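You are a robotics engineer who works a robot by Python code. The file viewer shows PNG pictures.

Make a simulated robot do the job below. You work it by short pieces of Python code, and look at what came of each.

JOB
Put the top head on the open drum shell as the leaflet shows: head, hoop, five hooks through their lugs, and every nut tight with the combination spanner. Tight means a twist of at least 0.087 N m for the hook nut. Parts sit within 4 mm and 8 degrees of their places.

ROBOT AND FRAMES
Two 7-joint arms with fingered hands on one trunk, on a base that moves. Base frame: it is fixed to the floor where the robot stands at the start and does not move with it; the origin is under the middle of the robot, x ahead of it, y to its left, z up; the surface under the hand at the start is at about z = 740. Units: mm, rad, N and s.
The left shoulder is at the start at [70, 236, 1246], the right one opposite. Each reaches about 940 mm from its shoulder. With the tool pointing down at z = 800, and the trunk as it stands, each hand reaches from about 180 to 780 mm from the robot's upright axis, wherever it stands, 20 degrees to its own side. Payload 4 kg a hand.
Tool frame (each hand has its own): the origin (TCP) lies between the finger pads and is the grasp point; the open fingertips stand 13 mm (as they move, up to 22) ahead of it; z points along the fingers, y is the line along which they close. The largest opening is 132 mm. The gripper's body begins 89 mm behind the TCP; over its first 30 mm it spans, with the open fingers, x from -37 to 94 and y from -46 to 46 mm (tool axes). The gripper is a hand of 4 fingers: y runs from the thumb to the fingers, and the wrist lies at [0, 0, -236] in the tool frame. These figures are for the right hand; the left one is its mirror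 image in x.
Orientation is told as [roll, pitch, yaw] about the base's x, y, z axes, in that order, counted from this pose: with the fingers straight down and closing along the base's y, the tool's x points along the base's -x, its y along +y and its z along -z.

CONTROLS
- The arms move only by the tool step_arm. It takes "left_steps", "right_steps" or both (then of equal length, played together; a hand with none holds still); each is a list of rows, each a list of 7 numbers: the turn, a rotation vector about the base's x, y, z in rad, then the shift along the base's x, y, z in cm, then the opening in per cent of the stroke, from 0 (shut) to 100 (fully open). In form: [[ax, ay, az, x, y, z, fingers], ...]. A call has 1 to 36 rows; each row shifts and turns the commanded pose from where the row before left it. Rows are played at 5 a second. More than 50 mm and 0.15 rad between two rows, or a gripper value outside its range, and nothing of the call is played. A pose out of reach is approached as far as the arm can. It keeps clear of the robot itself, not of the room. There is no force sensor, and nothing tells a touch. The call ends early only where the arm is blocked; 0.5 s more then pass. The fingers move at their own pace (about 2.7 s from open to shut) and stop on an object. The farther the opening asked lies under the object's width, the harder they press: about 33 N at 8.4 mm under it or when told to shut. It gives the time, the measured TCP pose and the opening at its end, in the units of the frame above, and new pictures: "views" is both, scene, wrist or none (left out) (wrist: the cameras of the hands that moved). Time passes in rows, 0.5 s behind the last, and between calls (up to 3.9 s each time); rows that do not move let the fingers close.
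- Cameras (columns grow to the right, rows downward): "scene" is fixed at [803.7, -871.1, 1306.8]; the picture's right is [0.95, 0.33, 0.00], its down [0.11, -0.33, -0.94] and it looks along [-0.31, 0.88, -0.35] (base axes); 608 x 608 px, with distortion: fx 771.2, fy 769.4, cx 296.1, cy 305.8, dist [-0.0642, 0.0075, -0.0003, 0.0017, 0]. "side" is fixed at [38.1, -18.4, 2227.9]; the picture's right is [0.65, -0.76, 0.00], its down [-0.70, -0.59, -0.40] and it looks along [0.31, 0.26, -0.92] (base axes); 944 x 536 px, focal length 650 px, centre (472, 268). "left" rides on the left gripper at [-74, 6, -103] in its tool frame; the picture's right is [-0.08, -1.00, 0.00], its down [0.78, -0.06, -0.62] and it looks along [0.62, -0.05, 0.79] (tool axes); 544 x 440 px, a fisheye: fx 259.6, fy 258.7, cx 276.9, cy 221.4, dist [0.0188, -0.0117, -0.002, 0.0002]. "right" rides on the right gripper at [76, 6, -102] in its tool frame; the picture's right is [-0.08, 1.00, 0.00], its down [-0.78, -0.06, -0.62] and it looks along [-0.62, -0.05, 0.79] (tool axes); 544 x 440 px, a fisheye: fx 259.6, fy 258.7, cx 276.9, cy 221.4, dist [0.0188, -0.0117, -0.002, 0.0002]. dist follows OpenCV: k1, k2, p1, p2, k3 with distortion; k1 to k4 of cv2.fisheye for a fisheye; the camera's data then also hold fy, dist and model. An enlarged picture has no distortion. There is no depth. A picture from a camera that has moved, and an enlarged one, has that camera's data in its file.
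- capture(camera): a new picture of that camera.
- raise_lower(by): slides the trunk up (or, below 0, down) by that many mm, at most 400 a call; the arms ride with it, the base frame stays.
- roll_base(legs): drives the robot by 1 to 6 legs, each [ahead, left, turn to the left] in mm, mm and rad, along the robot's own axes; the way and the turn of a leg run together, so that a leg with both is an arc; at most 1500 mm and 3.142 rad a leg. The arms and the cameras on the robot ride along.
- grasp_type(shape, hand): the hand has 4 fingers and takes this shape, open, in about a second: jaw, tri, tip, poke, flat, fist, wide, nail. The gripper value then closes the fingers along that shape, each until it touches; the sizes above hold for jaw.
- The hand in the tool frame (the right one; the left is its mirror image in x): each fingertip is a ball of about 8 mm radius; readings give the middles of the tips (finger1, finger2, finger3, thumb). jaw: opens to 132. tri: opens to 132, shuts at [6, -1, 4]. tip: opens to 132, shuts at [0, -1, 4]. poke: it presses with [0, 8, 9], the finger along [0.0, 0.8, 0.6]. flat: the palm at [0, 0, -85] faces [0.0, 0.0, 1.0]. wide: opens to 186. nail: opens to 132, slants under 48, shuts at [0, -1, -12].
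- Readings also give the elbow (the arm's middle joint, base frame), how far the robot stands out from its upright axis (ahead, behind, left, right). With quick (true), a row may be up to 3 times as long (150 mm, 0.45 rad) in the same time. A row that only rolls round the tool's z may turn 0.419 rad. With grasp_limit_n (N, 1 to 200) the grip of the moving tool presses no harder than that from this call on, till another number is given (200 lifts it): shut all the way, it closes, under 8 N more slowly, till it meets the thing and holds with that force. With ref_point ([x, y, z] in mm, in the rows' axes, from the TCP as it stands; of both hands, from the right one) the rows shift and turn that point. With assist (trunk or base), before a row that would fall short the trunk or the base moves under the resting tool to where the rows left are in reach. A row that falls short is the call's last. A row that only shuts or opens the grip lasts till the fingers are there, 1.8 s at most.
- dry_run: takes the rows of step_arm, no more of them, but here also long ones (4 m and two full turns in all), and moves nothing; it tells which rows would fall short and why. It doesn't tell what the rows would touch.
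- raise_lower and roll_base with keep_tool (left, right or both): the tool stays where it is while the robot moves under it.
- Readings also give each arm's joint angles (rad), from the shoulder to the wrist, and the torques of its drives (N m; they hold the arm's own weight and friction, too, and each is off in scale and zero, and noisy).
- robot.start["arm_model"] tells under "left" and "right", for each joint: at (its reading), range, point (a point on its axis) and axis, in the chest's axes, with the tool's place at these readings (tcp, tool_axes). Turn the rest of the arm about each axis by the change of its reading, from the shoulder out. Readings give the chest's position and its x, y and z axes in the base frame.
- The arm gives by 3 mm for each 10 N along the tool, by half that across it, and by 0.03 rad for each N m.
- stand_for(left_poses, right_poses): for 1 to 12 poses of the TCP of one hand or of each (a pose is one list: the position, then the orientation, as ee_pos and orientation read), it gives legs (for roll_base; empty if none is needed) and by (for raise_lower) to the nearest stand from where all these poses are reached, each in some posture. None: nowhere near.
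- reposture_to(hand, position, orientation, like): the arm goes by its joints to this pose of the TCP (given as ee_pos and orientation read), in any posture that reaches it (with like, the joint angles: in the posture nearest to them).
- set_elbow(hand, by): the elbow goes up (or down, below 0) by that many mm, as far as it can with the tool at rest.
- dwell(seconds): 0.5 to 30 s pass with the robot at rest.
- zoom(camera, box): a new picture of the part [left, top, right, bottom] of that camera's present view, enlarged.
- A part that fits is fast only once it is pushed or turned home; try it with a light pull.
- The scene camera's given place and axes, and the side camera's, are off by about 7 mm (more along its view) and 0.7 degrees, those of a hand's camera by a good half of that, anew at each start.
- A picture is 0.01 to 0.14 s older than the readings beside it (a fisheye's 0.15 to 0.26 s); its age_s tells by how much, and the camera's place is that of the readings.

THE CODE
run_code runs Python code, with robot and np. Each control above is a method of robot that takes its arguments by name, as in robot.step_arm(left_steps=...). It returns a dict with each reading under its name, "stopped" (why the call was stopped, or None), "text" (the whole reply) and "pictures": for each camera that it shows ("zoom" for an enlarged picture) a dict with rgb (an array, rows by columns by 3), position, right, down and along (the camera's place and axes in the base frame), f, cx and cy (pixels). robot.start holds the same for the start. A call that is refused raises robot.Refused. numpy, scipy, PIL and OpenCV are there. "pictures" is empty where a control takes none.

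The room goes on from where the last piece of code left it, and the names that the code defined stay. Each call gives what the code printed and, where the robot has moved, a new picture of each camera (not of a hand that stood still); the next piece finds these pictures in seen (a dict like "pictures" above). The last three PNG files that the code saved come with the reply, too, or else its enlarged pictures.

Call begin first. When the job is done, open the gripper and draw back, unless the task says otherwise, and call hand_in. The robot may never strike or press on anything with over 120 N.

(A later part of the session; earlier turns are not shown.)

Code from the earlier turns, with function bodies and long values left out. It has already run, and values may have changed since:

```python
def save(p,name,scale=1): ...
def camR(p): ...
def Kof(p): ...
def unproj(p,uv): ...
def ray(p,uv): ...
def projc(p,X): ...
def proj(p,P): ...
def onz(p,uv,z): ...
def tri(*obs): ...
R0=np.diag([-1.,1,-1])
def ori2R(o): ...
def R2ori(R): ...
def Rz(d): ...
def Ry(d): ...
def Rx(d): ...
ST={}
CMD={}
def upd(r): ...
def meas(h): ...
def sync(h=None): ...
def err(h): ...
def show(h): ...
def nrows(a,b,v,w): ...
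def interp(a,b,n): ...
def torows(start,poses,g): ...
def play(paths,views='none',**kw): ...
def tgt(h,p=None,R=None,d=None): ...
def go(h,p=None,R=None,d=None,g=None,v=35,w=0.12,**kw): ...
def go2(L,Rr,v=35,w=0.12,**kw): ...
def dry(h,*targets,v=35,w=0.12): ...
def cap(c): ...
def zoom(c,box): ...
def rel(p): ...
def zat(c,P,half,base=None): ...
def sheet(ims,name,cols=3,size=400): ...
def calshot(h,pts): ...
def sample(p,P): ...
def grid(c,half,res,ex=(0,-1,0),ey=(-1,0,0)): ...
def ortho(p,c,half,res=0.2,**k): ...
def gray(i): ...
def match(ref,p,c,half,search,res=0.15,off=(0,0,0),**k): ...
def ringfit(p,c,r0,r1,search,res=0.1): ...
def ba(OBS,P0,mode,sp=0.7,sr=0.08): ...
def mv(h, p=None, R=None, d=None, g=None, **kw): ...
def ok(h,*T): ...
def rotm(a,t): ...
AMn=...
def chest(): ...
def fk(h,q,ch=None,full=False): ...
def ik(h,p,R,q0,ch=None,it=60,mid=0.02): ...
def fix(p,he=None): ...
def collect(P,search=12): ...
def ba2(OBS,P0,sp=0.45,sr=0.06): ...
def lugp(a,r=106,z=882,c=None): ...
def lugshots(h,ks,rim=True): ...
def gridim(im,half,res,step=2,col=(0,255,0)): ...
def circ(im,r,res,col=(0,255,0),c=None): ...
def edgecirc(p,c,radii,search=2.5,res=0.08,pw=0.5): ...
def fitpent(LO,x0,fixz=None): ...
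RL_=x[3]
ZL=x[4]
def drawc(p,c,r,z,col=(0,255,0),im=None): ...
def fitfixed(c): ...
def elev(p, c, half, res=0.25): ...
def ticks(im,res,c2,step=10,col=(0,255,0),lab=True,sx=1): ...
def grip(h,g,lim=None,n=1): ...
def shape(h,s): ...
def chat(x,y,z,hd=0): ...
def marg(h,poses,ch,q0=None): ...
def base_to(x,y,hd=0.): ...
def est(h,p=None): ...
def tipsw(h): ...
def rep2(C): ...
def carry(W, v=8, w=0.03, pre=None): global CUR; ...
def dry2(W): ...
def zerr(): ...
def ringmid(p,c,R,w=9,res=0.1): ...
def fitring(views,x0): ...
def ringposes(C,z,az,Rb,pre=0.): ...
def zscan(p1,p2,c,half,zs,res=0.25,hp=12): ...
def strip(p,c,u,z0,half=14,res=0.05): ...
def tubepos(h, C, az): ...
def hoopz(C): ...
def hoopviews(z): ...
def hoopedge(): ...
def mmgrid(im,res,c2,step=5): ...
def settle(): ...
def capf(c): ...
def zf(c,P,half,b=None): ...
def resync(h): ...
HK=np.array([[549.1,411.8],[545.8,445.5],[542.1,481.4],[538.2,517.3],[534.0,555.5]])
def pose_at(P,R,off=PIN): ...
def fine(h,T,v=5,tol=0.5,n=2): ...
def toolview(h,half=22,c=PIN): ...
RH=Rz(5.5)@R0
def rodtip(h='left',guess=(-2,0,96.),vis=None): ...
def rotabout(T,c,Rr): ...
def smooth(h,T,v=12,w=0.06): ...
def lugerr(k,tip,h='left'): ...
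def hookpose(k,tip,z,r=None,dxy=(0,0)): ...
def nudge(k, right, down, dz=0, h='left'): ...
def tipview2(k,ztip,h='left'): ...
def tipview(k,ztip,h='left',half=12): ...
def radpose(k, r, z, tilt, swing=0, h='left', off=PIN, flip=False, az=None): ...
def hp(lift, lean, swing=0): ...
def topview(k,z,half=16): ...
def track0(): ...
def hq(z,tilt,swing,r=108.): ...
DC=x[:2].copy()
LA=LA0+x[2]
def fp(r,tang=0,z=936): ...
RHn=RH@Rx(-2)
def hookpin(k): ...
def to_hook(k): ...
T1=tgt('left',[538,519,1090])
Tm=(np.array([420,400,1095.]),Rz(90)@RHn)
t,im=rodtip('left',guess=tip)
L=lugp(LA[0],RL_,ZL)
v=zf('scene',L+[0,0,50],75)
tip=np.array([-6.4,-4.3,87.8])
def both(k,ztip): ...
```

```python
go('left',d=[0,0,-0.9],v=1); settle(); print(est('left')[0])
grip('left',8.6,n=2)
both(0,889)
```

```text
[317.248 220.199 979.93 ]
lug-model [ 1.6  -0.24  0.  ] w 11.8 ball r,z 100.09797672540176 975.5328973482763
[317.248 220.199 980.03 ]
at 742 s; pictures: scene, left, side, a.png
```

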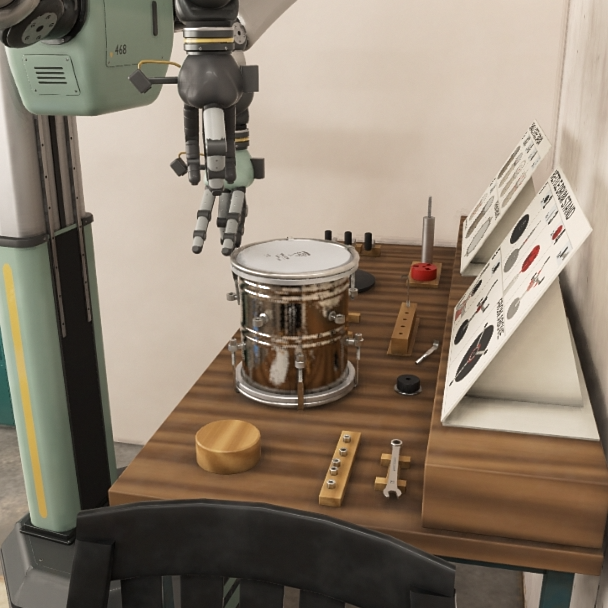

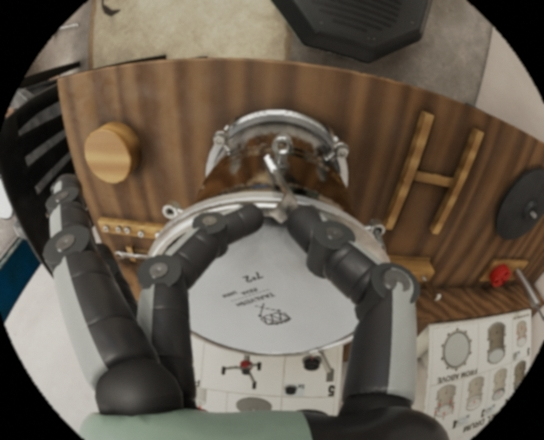

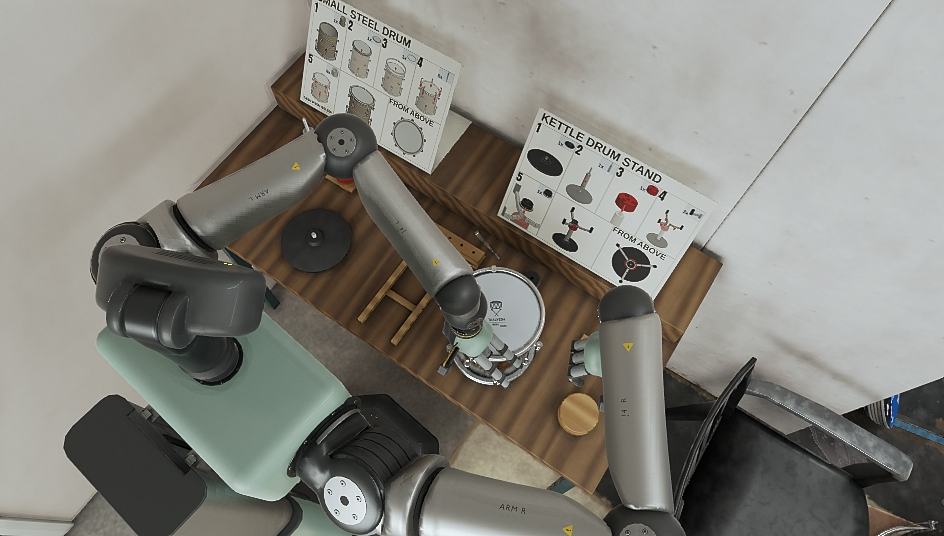

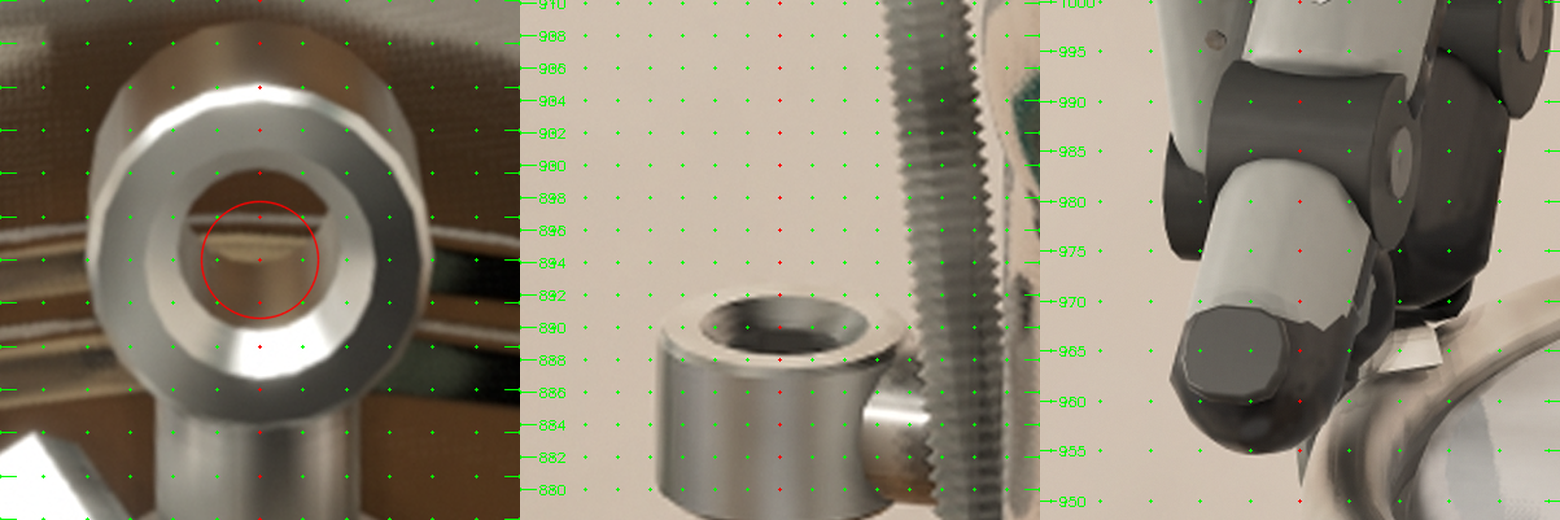

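```python
L=lugp(LA[0],RL_,ZL)
v1=zf('left',L+[0,0,60],40); v2=zf('scene',L+[0,0,35],65); v3=zf('side',L+[0,0,35],65); v4=zf('right',L+[0,0,35],65)
sheet([v1,v2,v3,v4],'a.png',2,700)
```

```text
at 742 s; pictures: a.png
```

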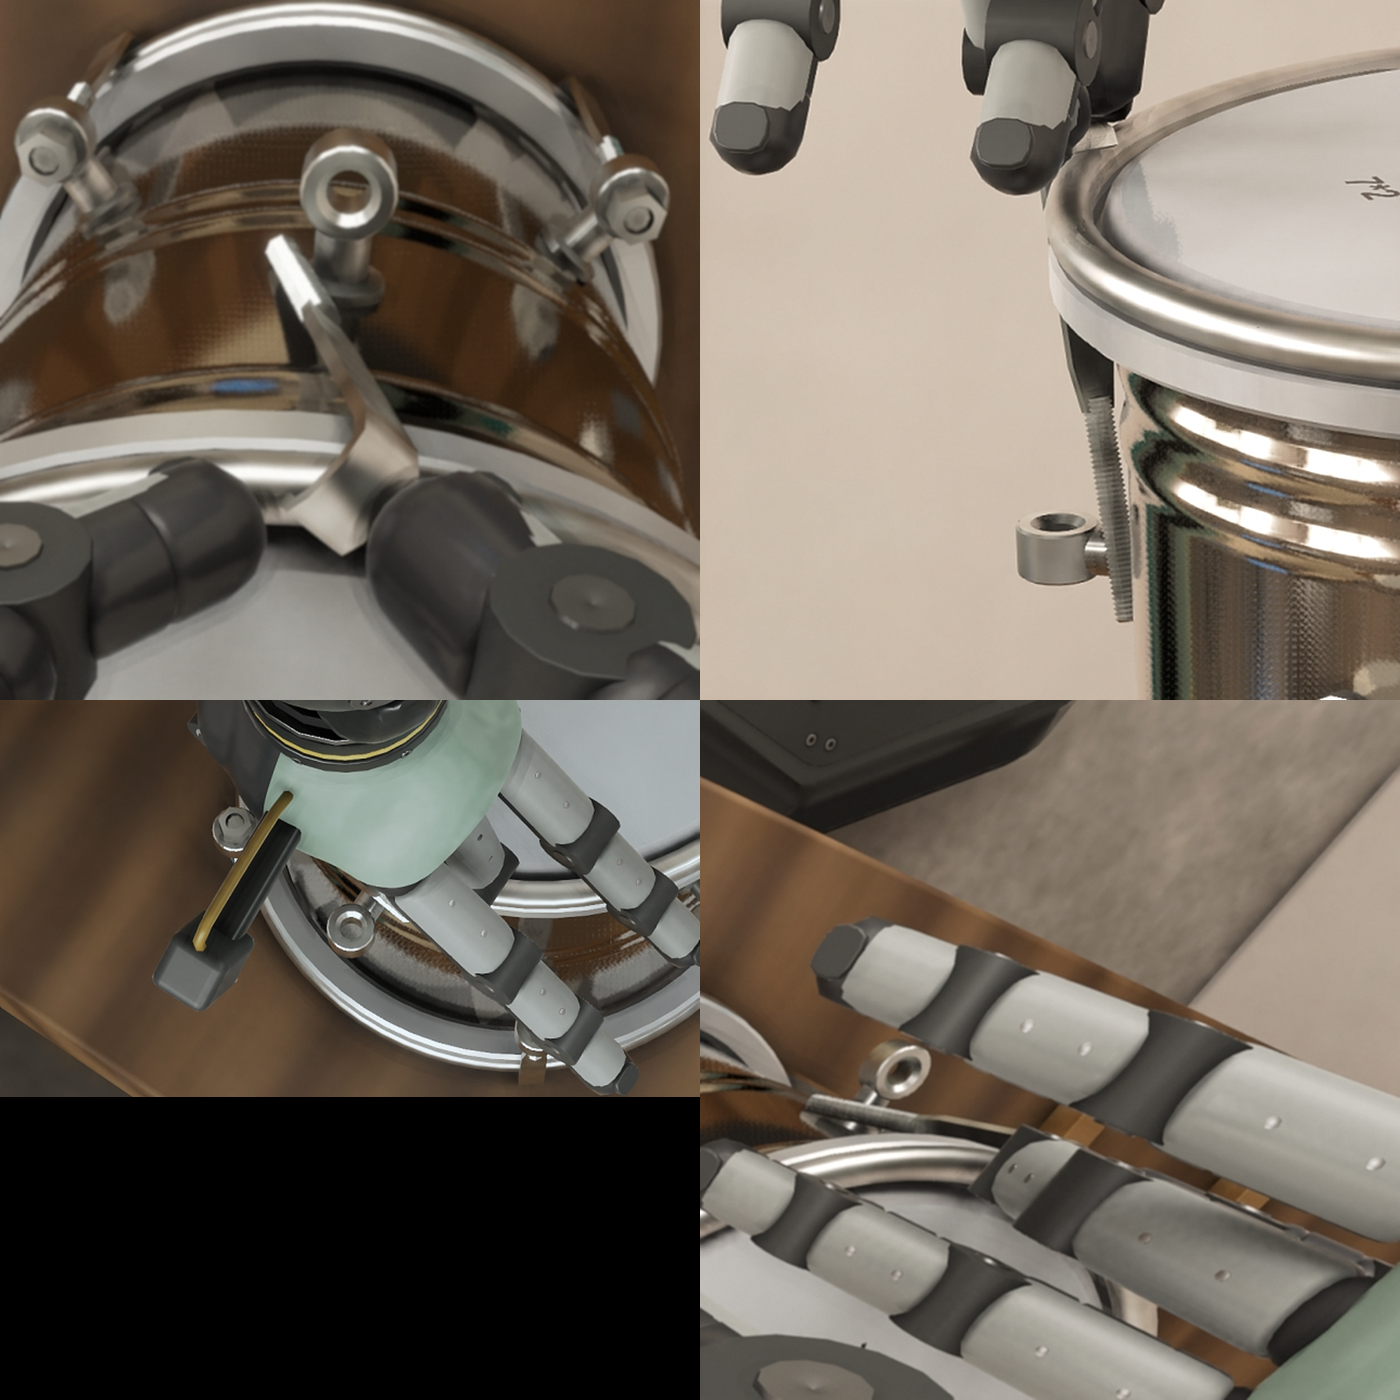

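```python
go('left',d=[0,0,6],v=1.5); go('left',d=[0,0,24],v=6)
v1=zf('left',L+[0,0,60],40); v2=zf('scene',L+[0,0,35],65); v3=zf('scene',L+[0,0,75],20); v4=zf('left',L+[6,0,75],18)
sheet([v1,v2,v3,v4],'a.png',2,700)
```

```text
at 744 s; pictures: scene, left, side, a.png
```

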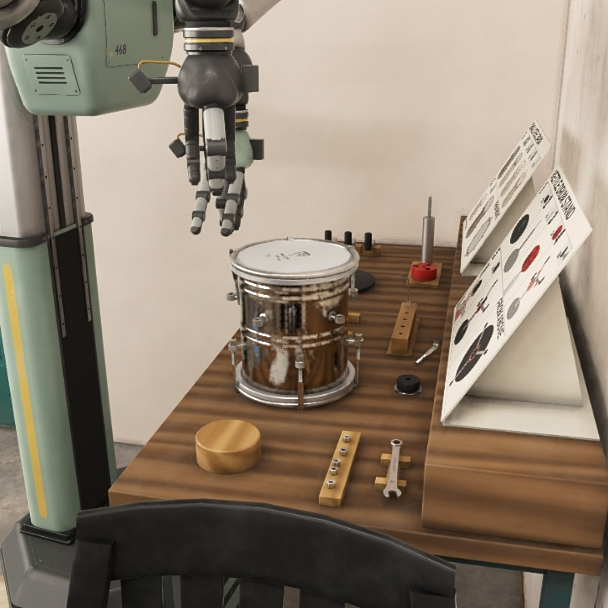

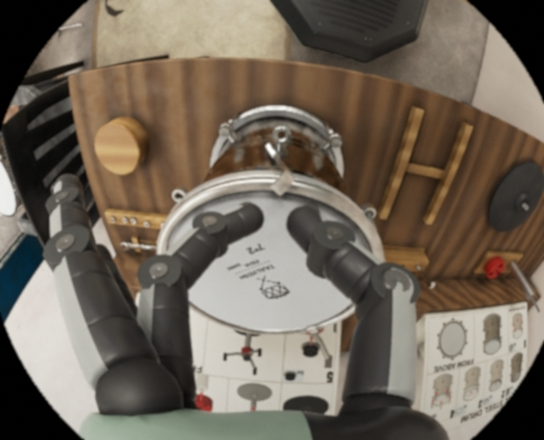

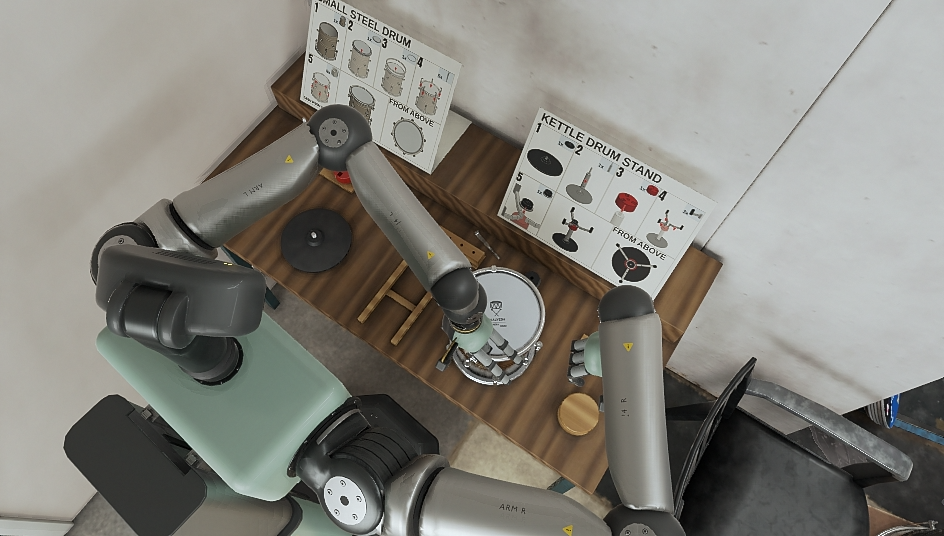

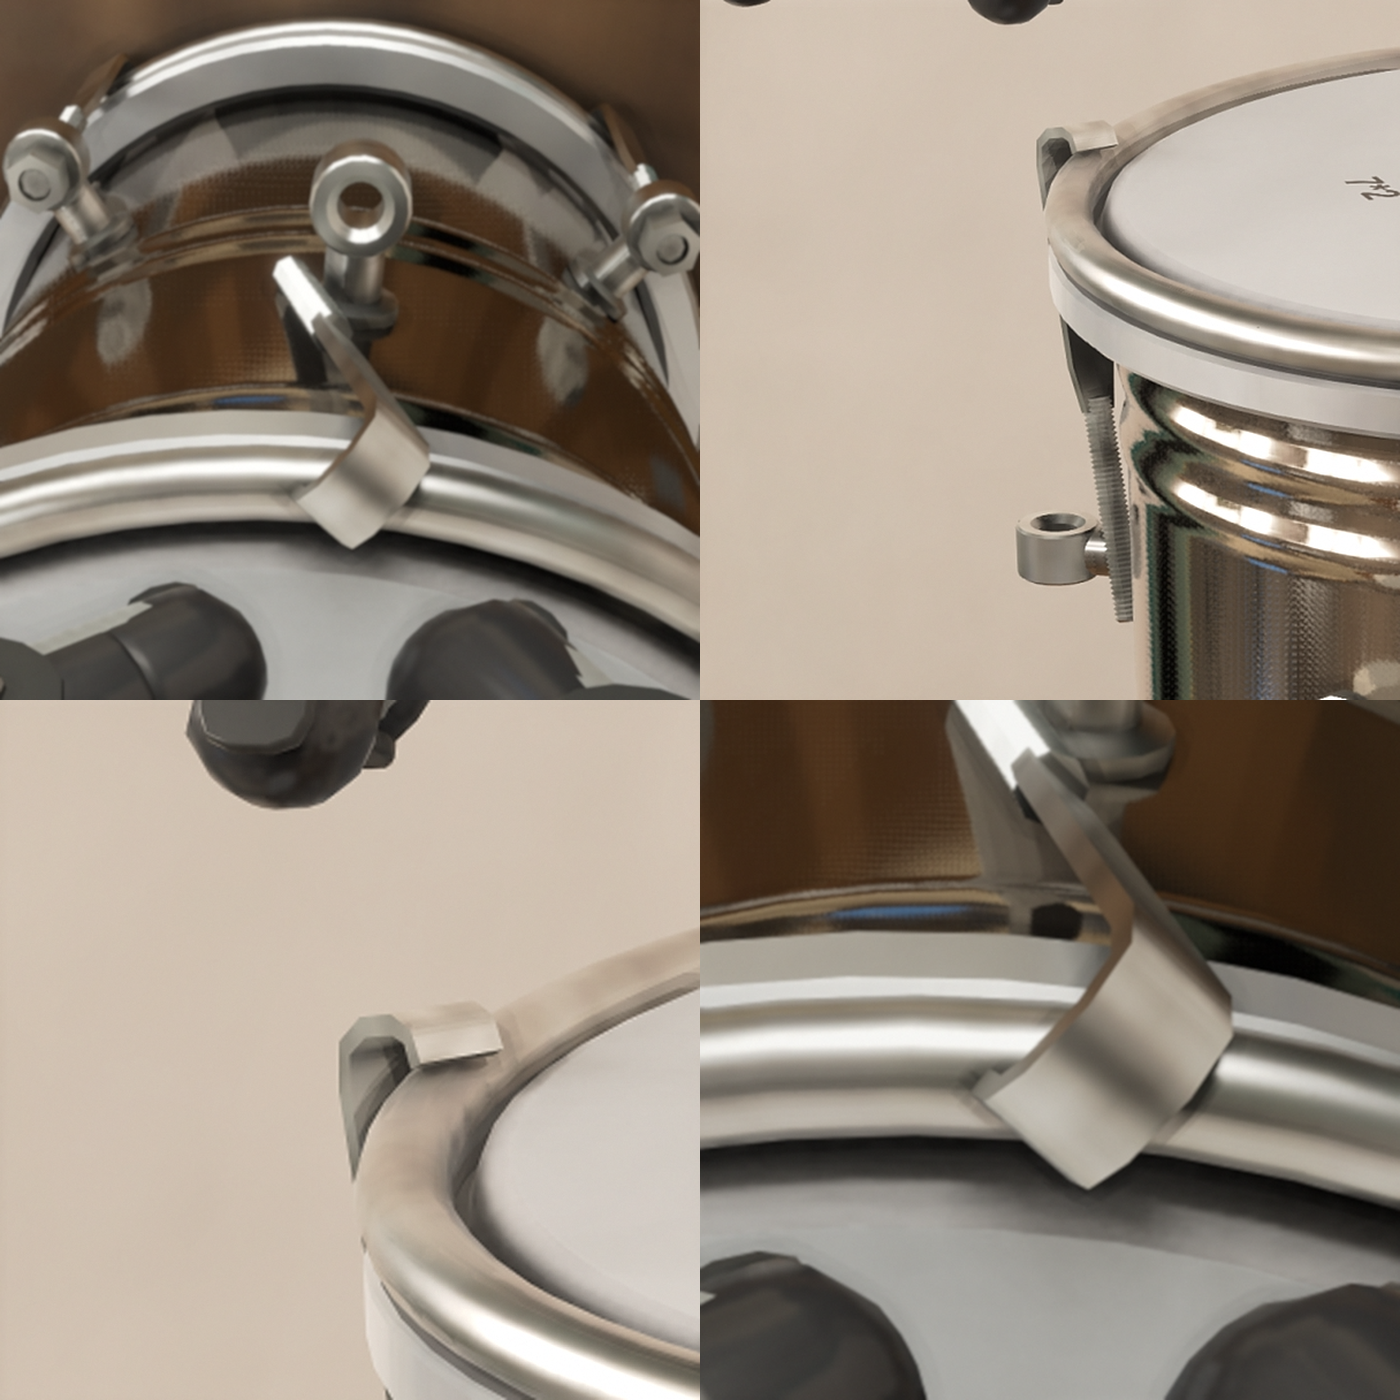

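```python
def sc(v,uv,size=700): 
    s=max(v['rgb'].shape[:2])/size; return (np.array(uv,float)+0.5)*s-0.5
def cyl(P):
    d=np.array(P[:2])-DC; return np.array([np.linalg.norm(d),np.degrees(np.arctan2(d[1],d[0]))%360,P[2]])
Ptip,e=tri((v1,sc(v1,(285,268))),(v2,sc(v2,(424,618)))); print('tip',Ptip,e,cyl(Ptip))
Pth,e=tri((v1,sc(v1,(322,318))),(v2,sc(v2,(400,399)))); print('thread top',Pth,e,cyl(Pth),np.linalg.norm(Pth-Ptip))
Pa,e=tri((v4,sc(v4,(388,488))),(v3,sc(v3,(501,348)))); print('lip inner corner',Pa,e,cyl(Pa))
Pb,e=tri((v4,sc(v4,(282,399))),(v3,sc(v3,(418,364)))); print('lip outer corner',Pb,e,cyl(Pb))
Pl,e=tri((v1,sc(v1,(361,203))),(v2,sc(v2,(357,521)))); print('lug',Pl,e,cyl(Pl))
u=(Pth-Ptip)/np.linalg.norm(Pth-Ptip); print(u,Ptip+94.5*u,cyl(Ptip+94.5*u),Pa-Pb)
print(AMn['left']['rng'],AMn['right']['rng'])
shape('right','tri'); grip('right',4,n=3); print(ST['right_fingertips'],ST['right_grip_width'])
shape('right','nail'); grip('right',8,n=3); print(ST['right_fingertips'],ST['right_grip_width'])
v5=toolview('right',30); v6=zf('scene',est('right')[0],40); sheet([v5,v6],'a.png',2,600)
```

```text
tip [327.849 212.084 875.92 ] [0.08, 0.08] [ 91.057 192.914 875.92 ]
thread top [319.953 219.079 915.485] [1.55, 1.55] [ 97.568 187.867 915.485] 40.946864387163686
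lip inner corner [324.676 225.014 964.729] [0.41, 0.41] [ 92.226 184.615 964.729]
lip outer corner [319.685 217.25  964.881] [0.32, 0.32] [ 98.101 188.904 964.881]
lug [310.077 221.902 889.878] [0.29, 0.29] [107.045 185.647 889.878]
[-0.193  0.171  0.966] [309.627 228.229 967.23 ] [107.058 182.251 967.23 ] [ 4.991  7.764 -0.152]
[[-1.152  2.967]
 [-0.401  2.566]
 [-2.566  2.566]
 [ 0.035  2.513]
 [-1.466  1.466]
 [-2.007  2.007]
 [-3.002  3.002]] [[-1.152  2.967]
 [-0.401  2.566]
 [-2.566  2.566]
 [ 0.035  2.513]
 [-1.466  1.466]
 [-2.007  2.007]
 [-3.002  3.002]]
[[23.0, 10.0, 4.2], [-0.9, 10.5, 5.0], [-23.5, 103.1, -12.0], [0.5, -13.7, 3.3]] 5.6
[[23.0, 103.1, -13.0], [0.1, 12.9, -11.7], [-23.0, 103.4, -13.0], [-0.2, -15.4, -12.2]] 10.3
at 754 s; pictures: scene, right, side, a.png
```

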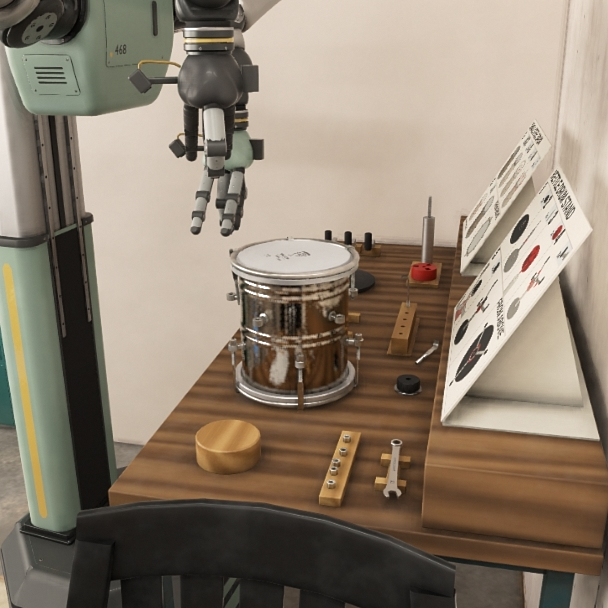

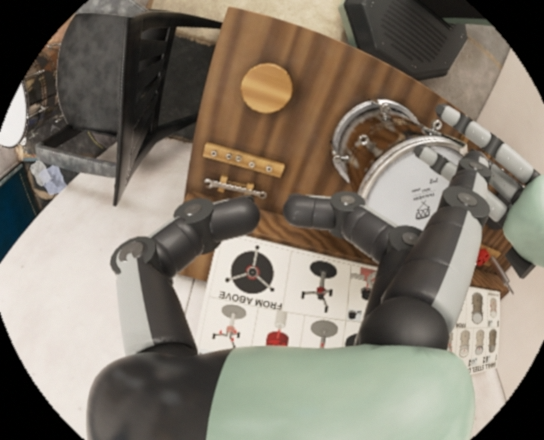

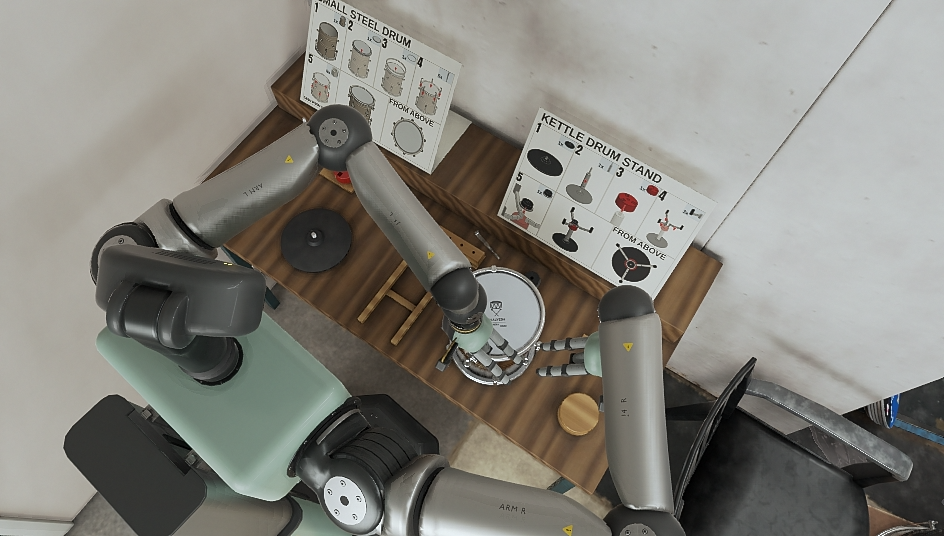

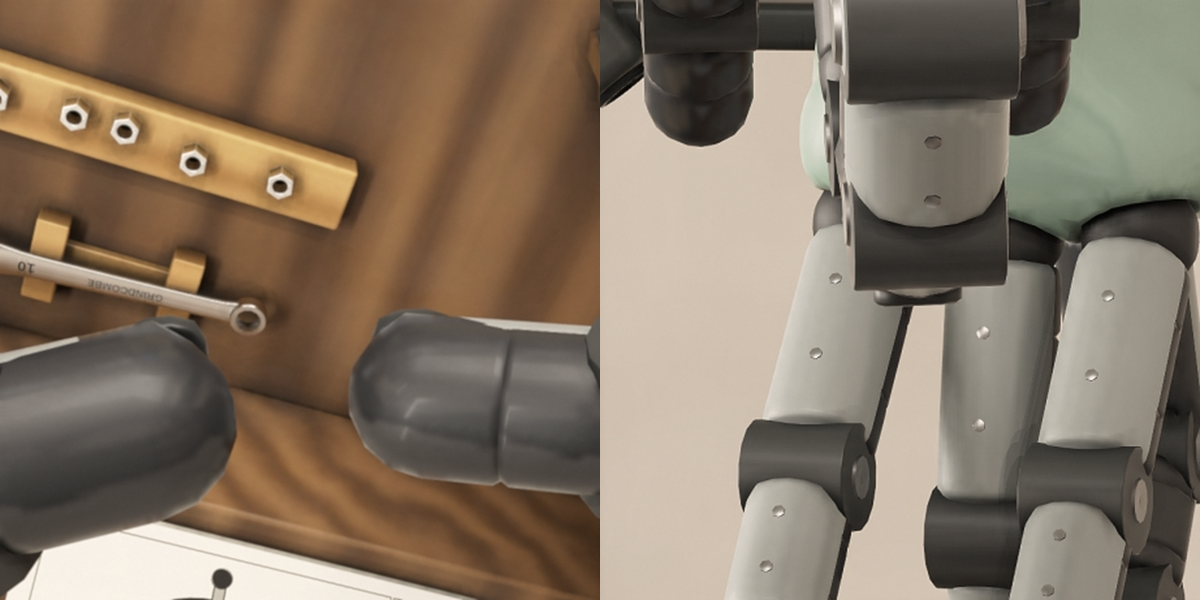

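```python
shape('right','jaw'); grip('right',20,n=1)
mv('left',d=[0,0,60]); go('left',[420,400,1080],Rz(90)@RHn,v=45,w=0.14); go('left',[HK[4][0],HK[4][1],980],RH,v=45,w=0.14)
shape('left','nail'); grip('left',15,n=2); print(ST['left_fingertips'],ST['left_grip_width'])
mv('left',[HK[4][0],HK[4][1],880],RH); resync('left')
print(fine('left',(np.array([*HK[4],852.]),RH),v=8))
P=np.array([*HK[4],838.])
v=zf('left',P,22); im=ticks(ortho(v,P,14,0.07,ex=-RH[:,1],ey=RH[:,0]),0.07,0,2,lab=False)
v2=zf('scene',P+[0,0,10],30)
sheet([im,v,ticks(elev(v2,P+[0,0,10],25,0.1),0.1,848,5)],'a.png',3,520)
```

```text
[[-23.8, 102.5, -12.7], [-0.4, 17.5, -10.4], [23.3, 101.6, -11.9], [0.2, -19.6, -11.8]] 21.0
[ 0.264 -0.473 -0.875]
at 774 s; pictures: scene, right, left, side, a.png
```

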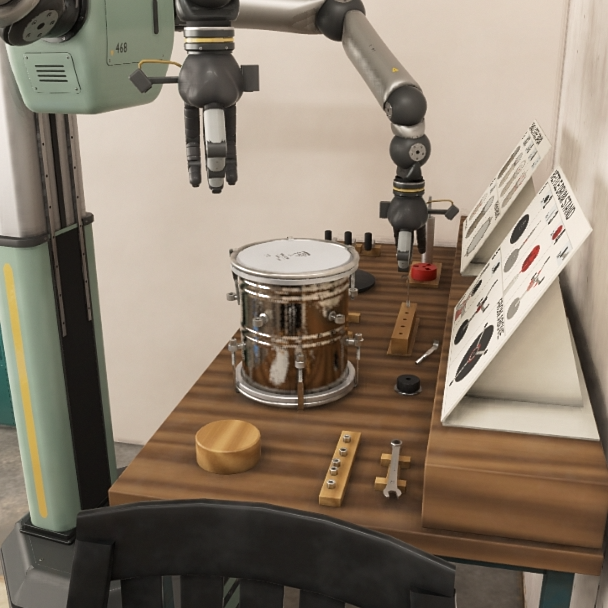

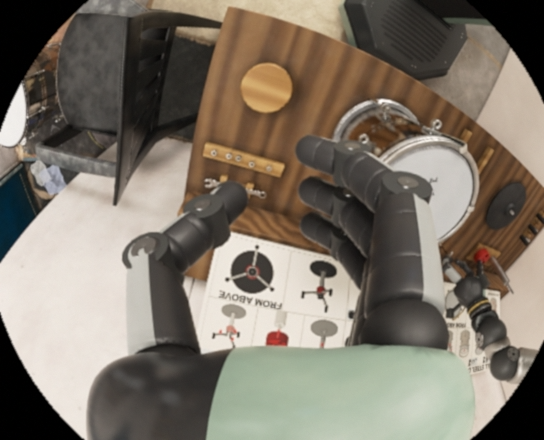

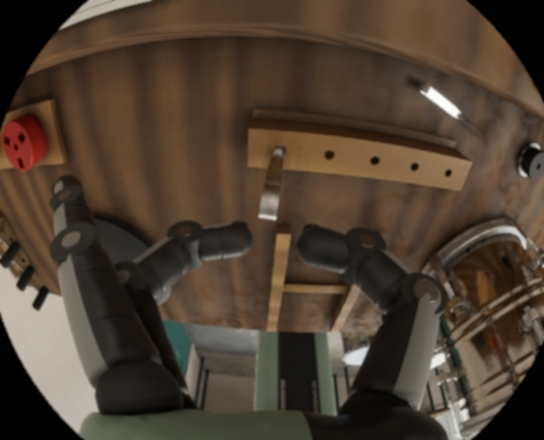

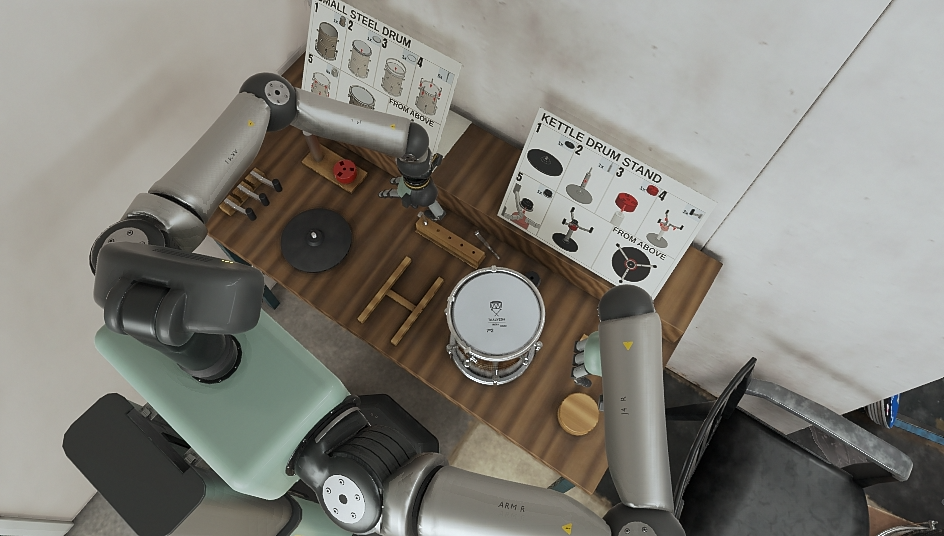

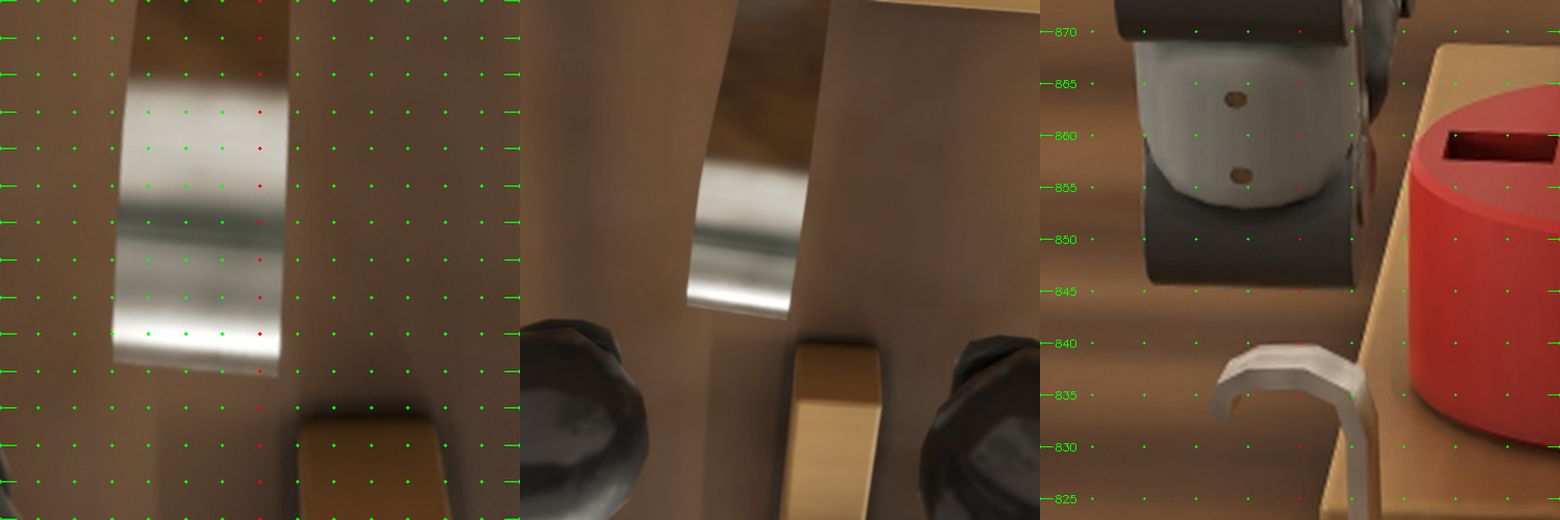

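```python
C4=np.array([*HK[4],0])+3.6*RH[:,1]
go('left',[C4[0],C4[1],850],RH,v=5)
print(fine('left',(np.array([C4[0],C4[1],832.]),RH),v=5))
va=toolview('left',16,c=[0,0,-6])
grip('left',0,lim=3,n=3); print(ST['left_fingertips'],ST['left_grip_width'])
vb=toolview('left',16,c=[0,0,-6])
smooth('left',tgt('left',d=[0,0,15]),v=5); print(ST['left_fingertips'],ST['left_grip_width'])
vc=toolview('left',16,c=[0,0,-6])
t=est('left')[0]; print(t)
v2=zf('scene',t+[0,0,-30],55)
sheet([va,vb,vc,ticks(elev(v2,t+[0,0,-30],50,0.15),0.15,t[2]-30,5)],'a.png',2,650)
```

```text
[ 0.089 -0.159 -0.247]
[[-22.7, 90.5, -3.5], [0.4, 9.2, -11.4], [22.9, 92.1, -4.6], [-0.3, -12.2, -13.1]] 3.4
[[-22.7, 90.5, -3.5], [0.7, 8.8, -11.2], [23.1, 90.6, -4.7], [0.2, -12.2, -11.6]] 3.4
[533.844 558.975 846.453]
at 783 s; pictures: scene, left, side, a.png
```

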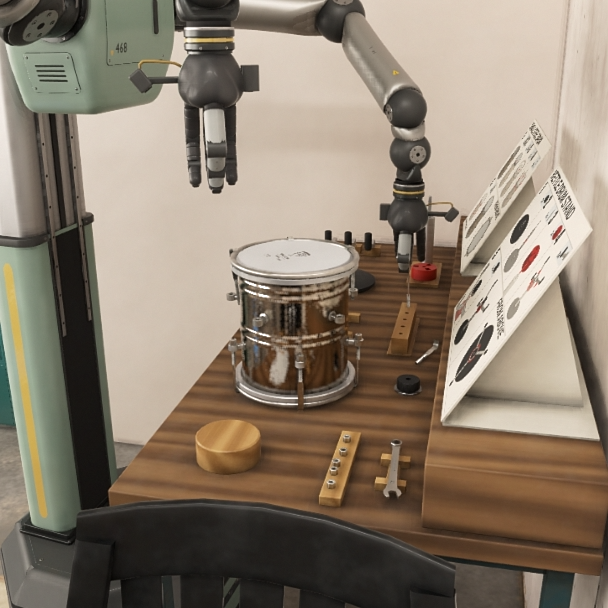

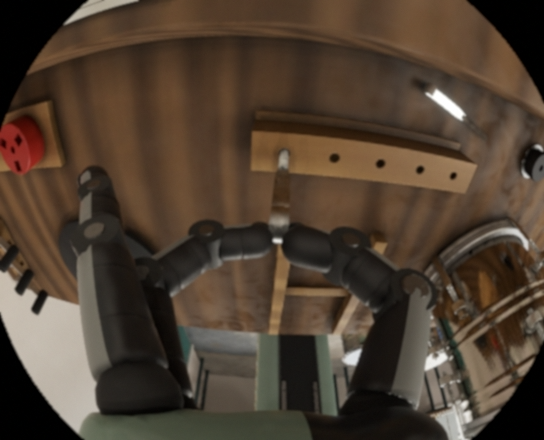

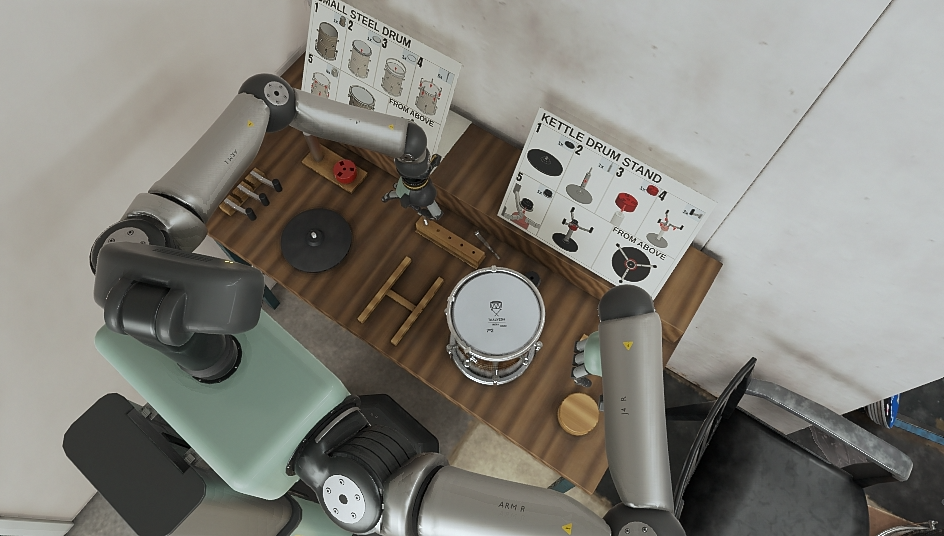

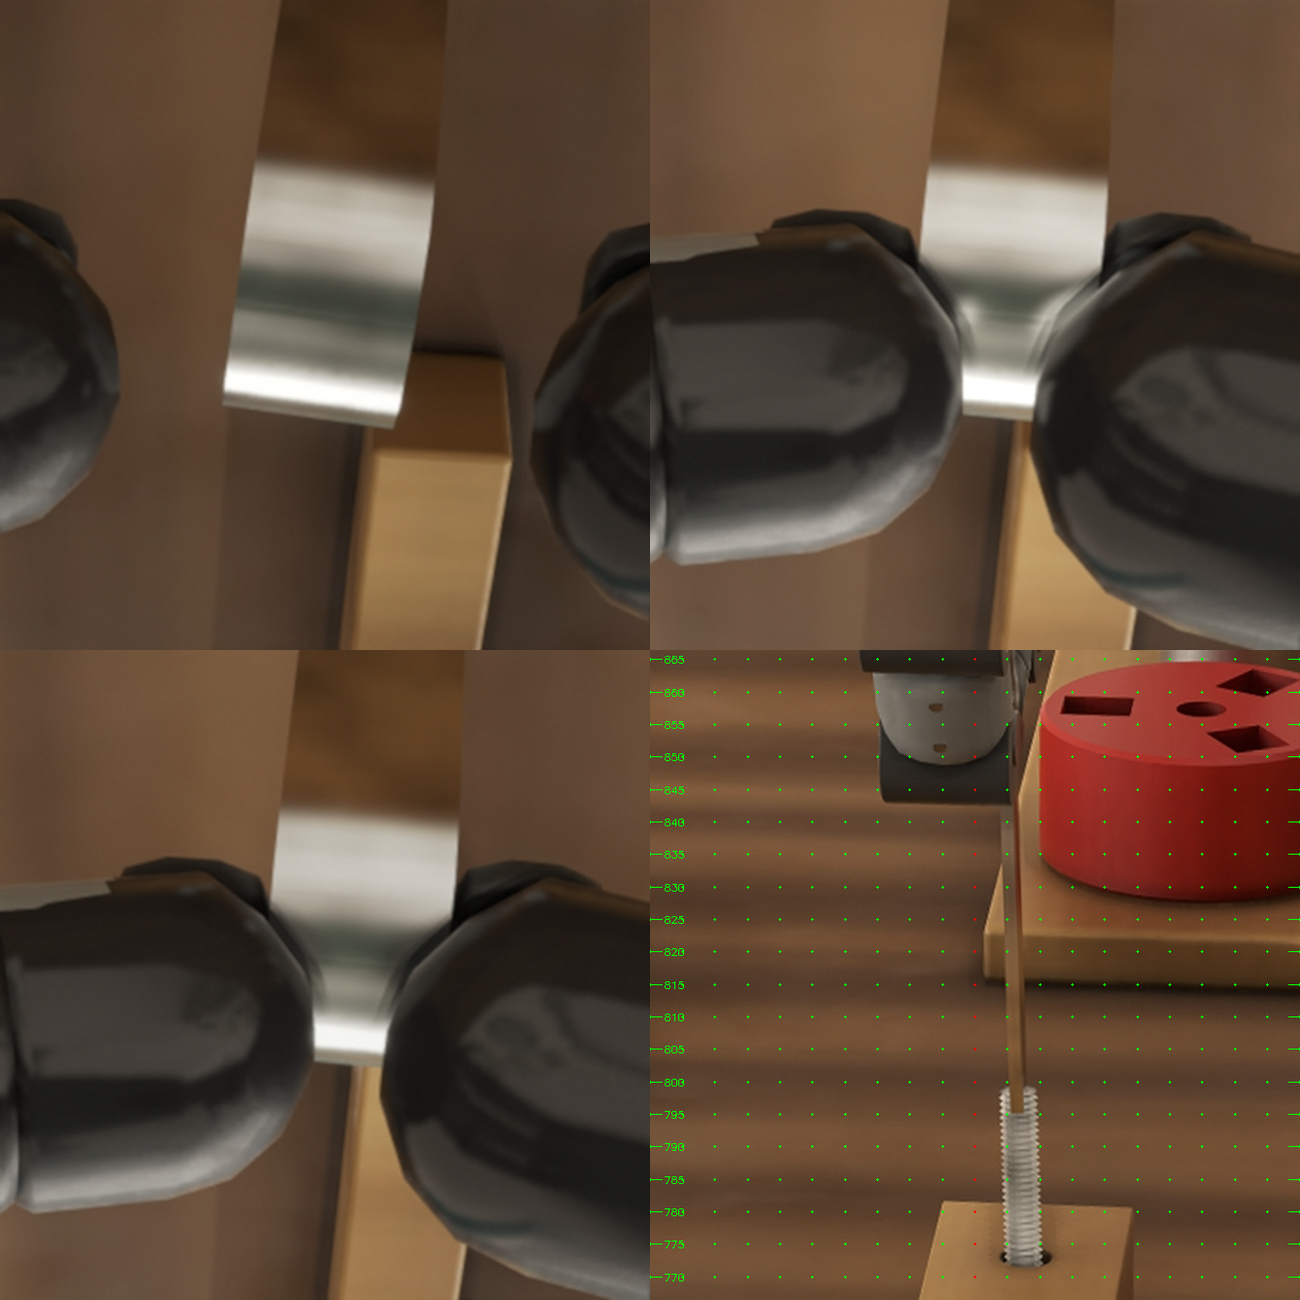

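```python
p,R=CMD['left']
play({'left':[(p+[0,0,6*(i%2)],R) for i in range(1,13)]})
play({'left':[(p+[4*((i%2)*2-1),3*((i//2%2)*2-1),0],R) for i in range(1,13)]+[(p,R)]})
vd=toolview('left',16,c=[0,0,-6]); print(ST['left_grip_width'])
upd(robot.dwell(seconds=30))
ve=toolview('left',16,c=[0,0,-6]); print(ST['left_grip_width'])
t=est('left')[0]; print(t)
v2=zf('scene',t+[0,0,-30],55)
sheet([vc,vd,ve,ticks(elev(v2,t+[0,0,-30],50,0.15),0.15,t[2]-30,5)],'a.png',2,650)
```

```text
2.7
2.7
[533.994 558.275 846.953]
at 820 s; pictures: scene, side, a.png
```

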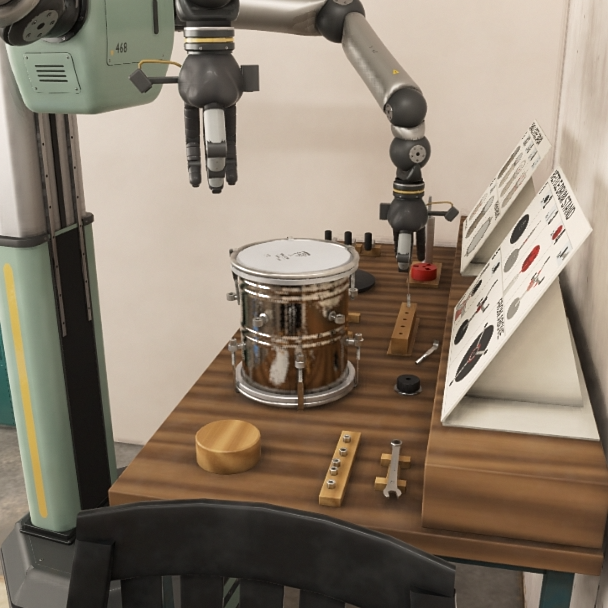

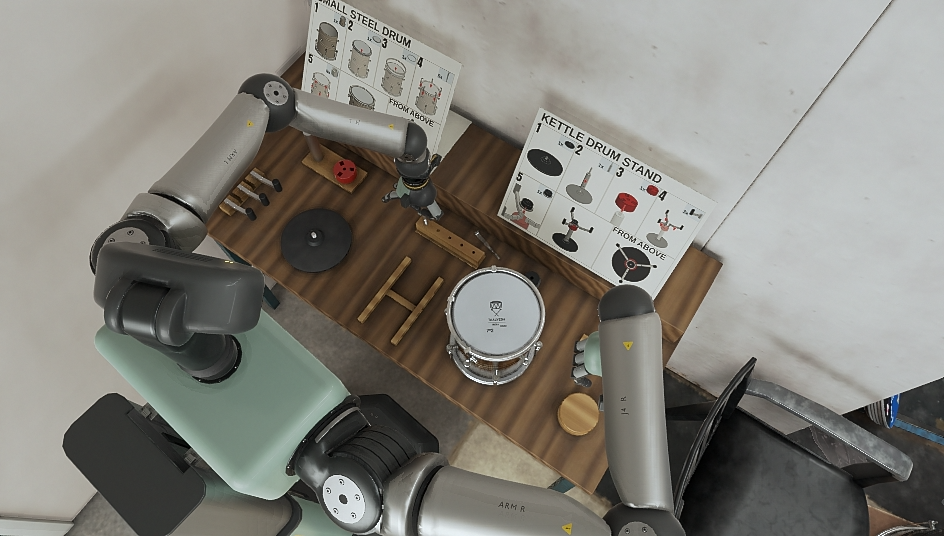

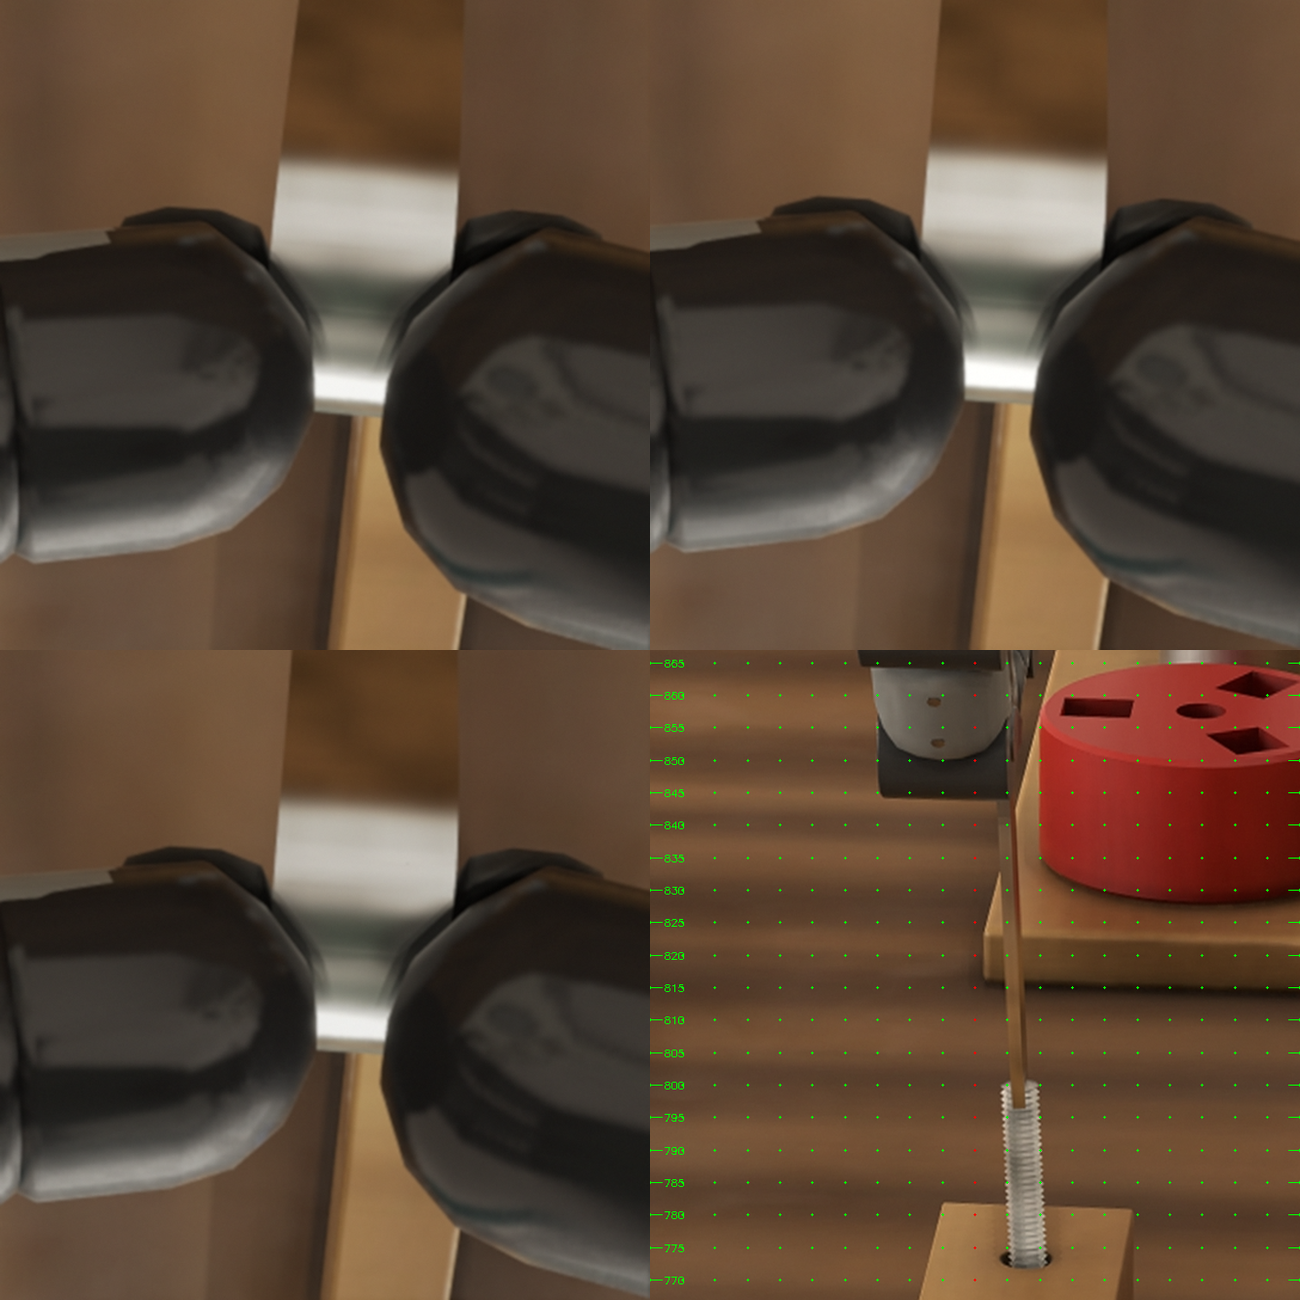

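```python
smooth('left',tgt('left',d=[0,0,-13]),v=5); grip('left',15,n=2)
go('left',d=[0,0,25],v=8); go('left',[HK[4][0],HK[4][1],1000],RH,v=45)
go('left',[420,400,1060],Rz(80)@R0,v=45,w=0.14)
wd=(Pa-Pb)/np.linalg.norm(Pa-Pb); yawH=np.degrees(np.arctan2(-wd[1],-wd[0]))%360-90; print(yawH)
RA=Rz(yawH)@R0; AP=np.array([316.4,225.1,968.1])
go('left',[AP[0],AP[1],1030],RA,v=45,w=0.14); resync('left')
print(fine('left',(np.array([AP[0],AP[1],978.]),RA),v=8))
v=zf('left',AP,22); im=ticks(ortho(v,AP,14,0.07,ex=-RA[:,1],ey=RA[:,0]),0.07,0,2,lab=False)
v2=zf('scene',AP+[0,0,10],30)
sheet([im,v,ticks(elev(v2,AP+[0,0,10],25,0.07),0.07,AP[2]+10,2)],'a.png',3,620); print(ST['left_fingertips'],est('left')[0])
```

```text
147.26200241386857
[-0.271 -0.181  1.667]
[[-22.7, 102.9, -13.1], [0.2, 18.6, -10.9], [23.1, 101.8, -12.0], [0.0, -19.7, -12.2]] [316.129 224.919 979.667]
at 836 s; pictures: scene, left, side, a.png
```

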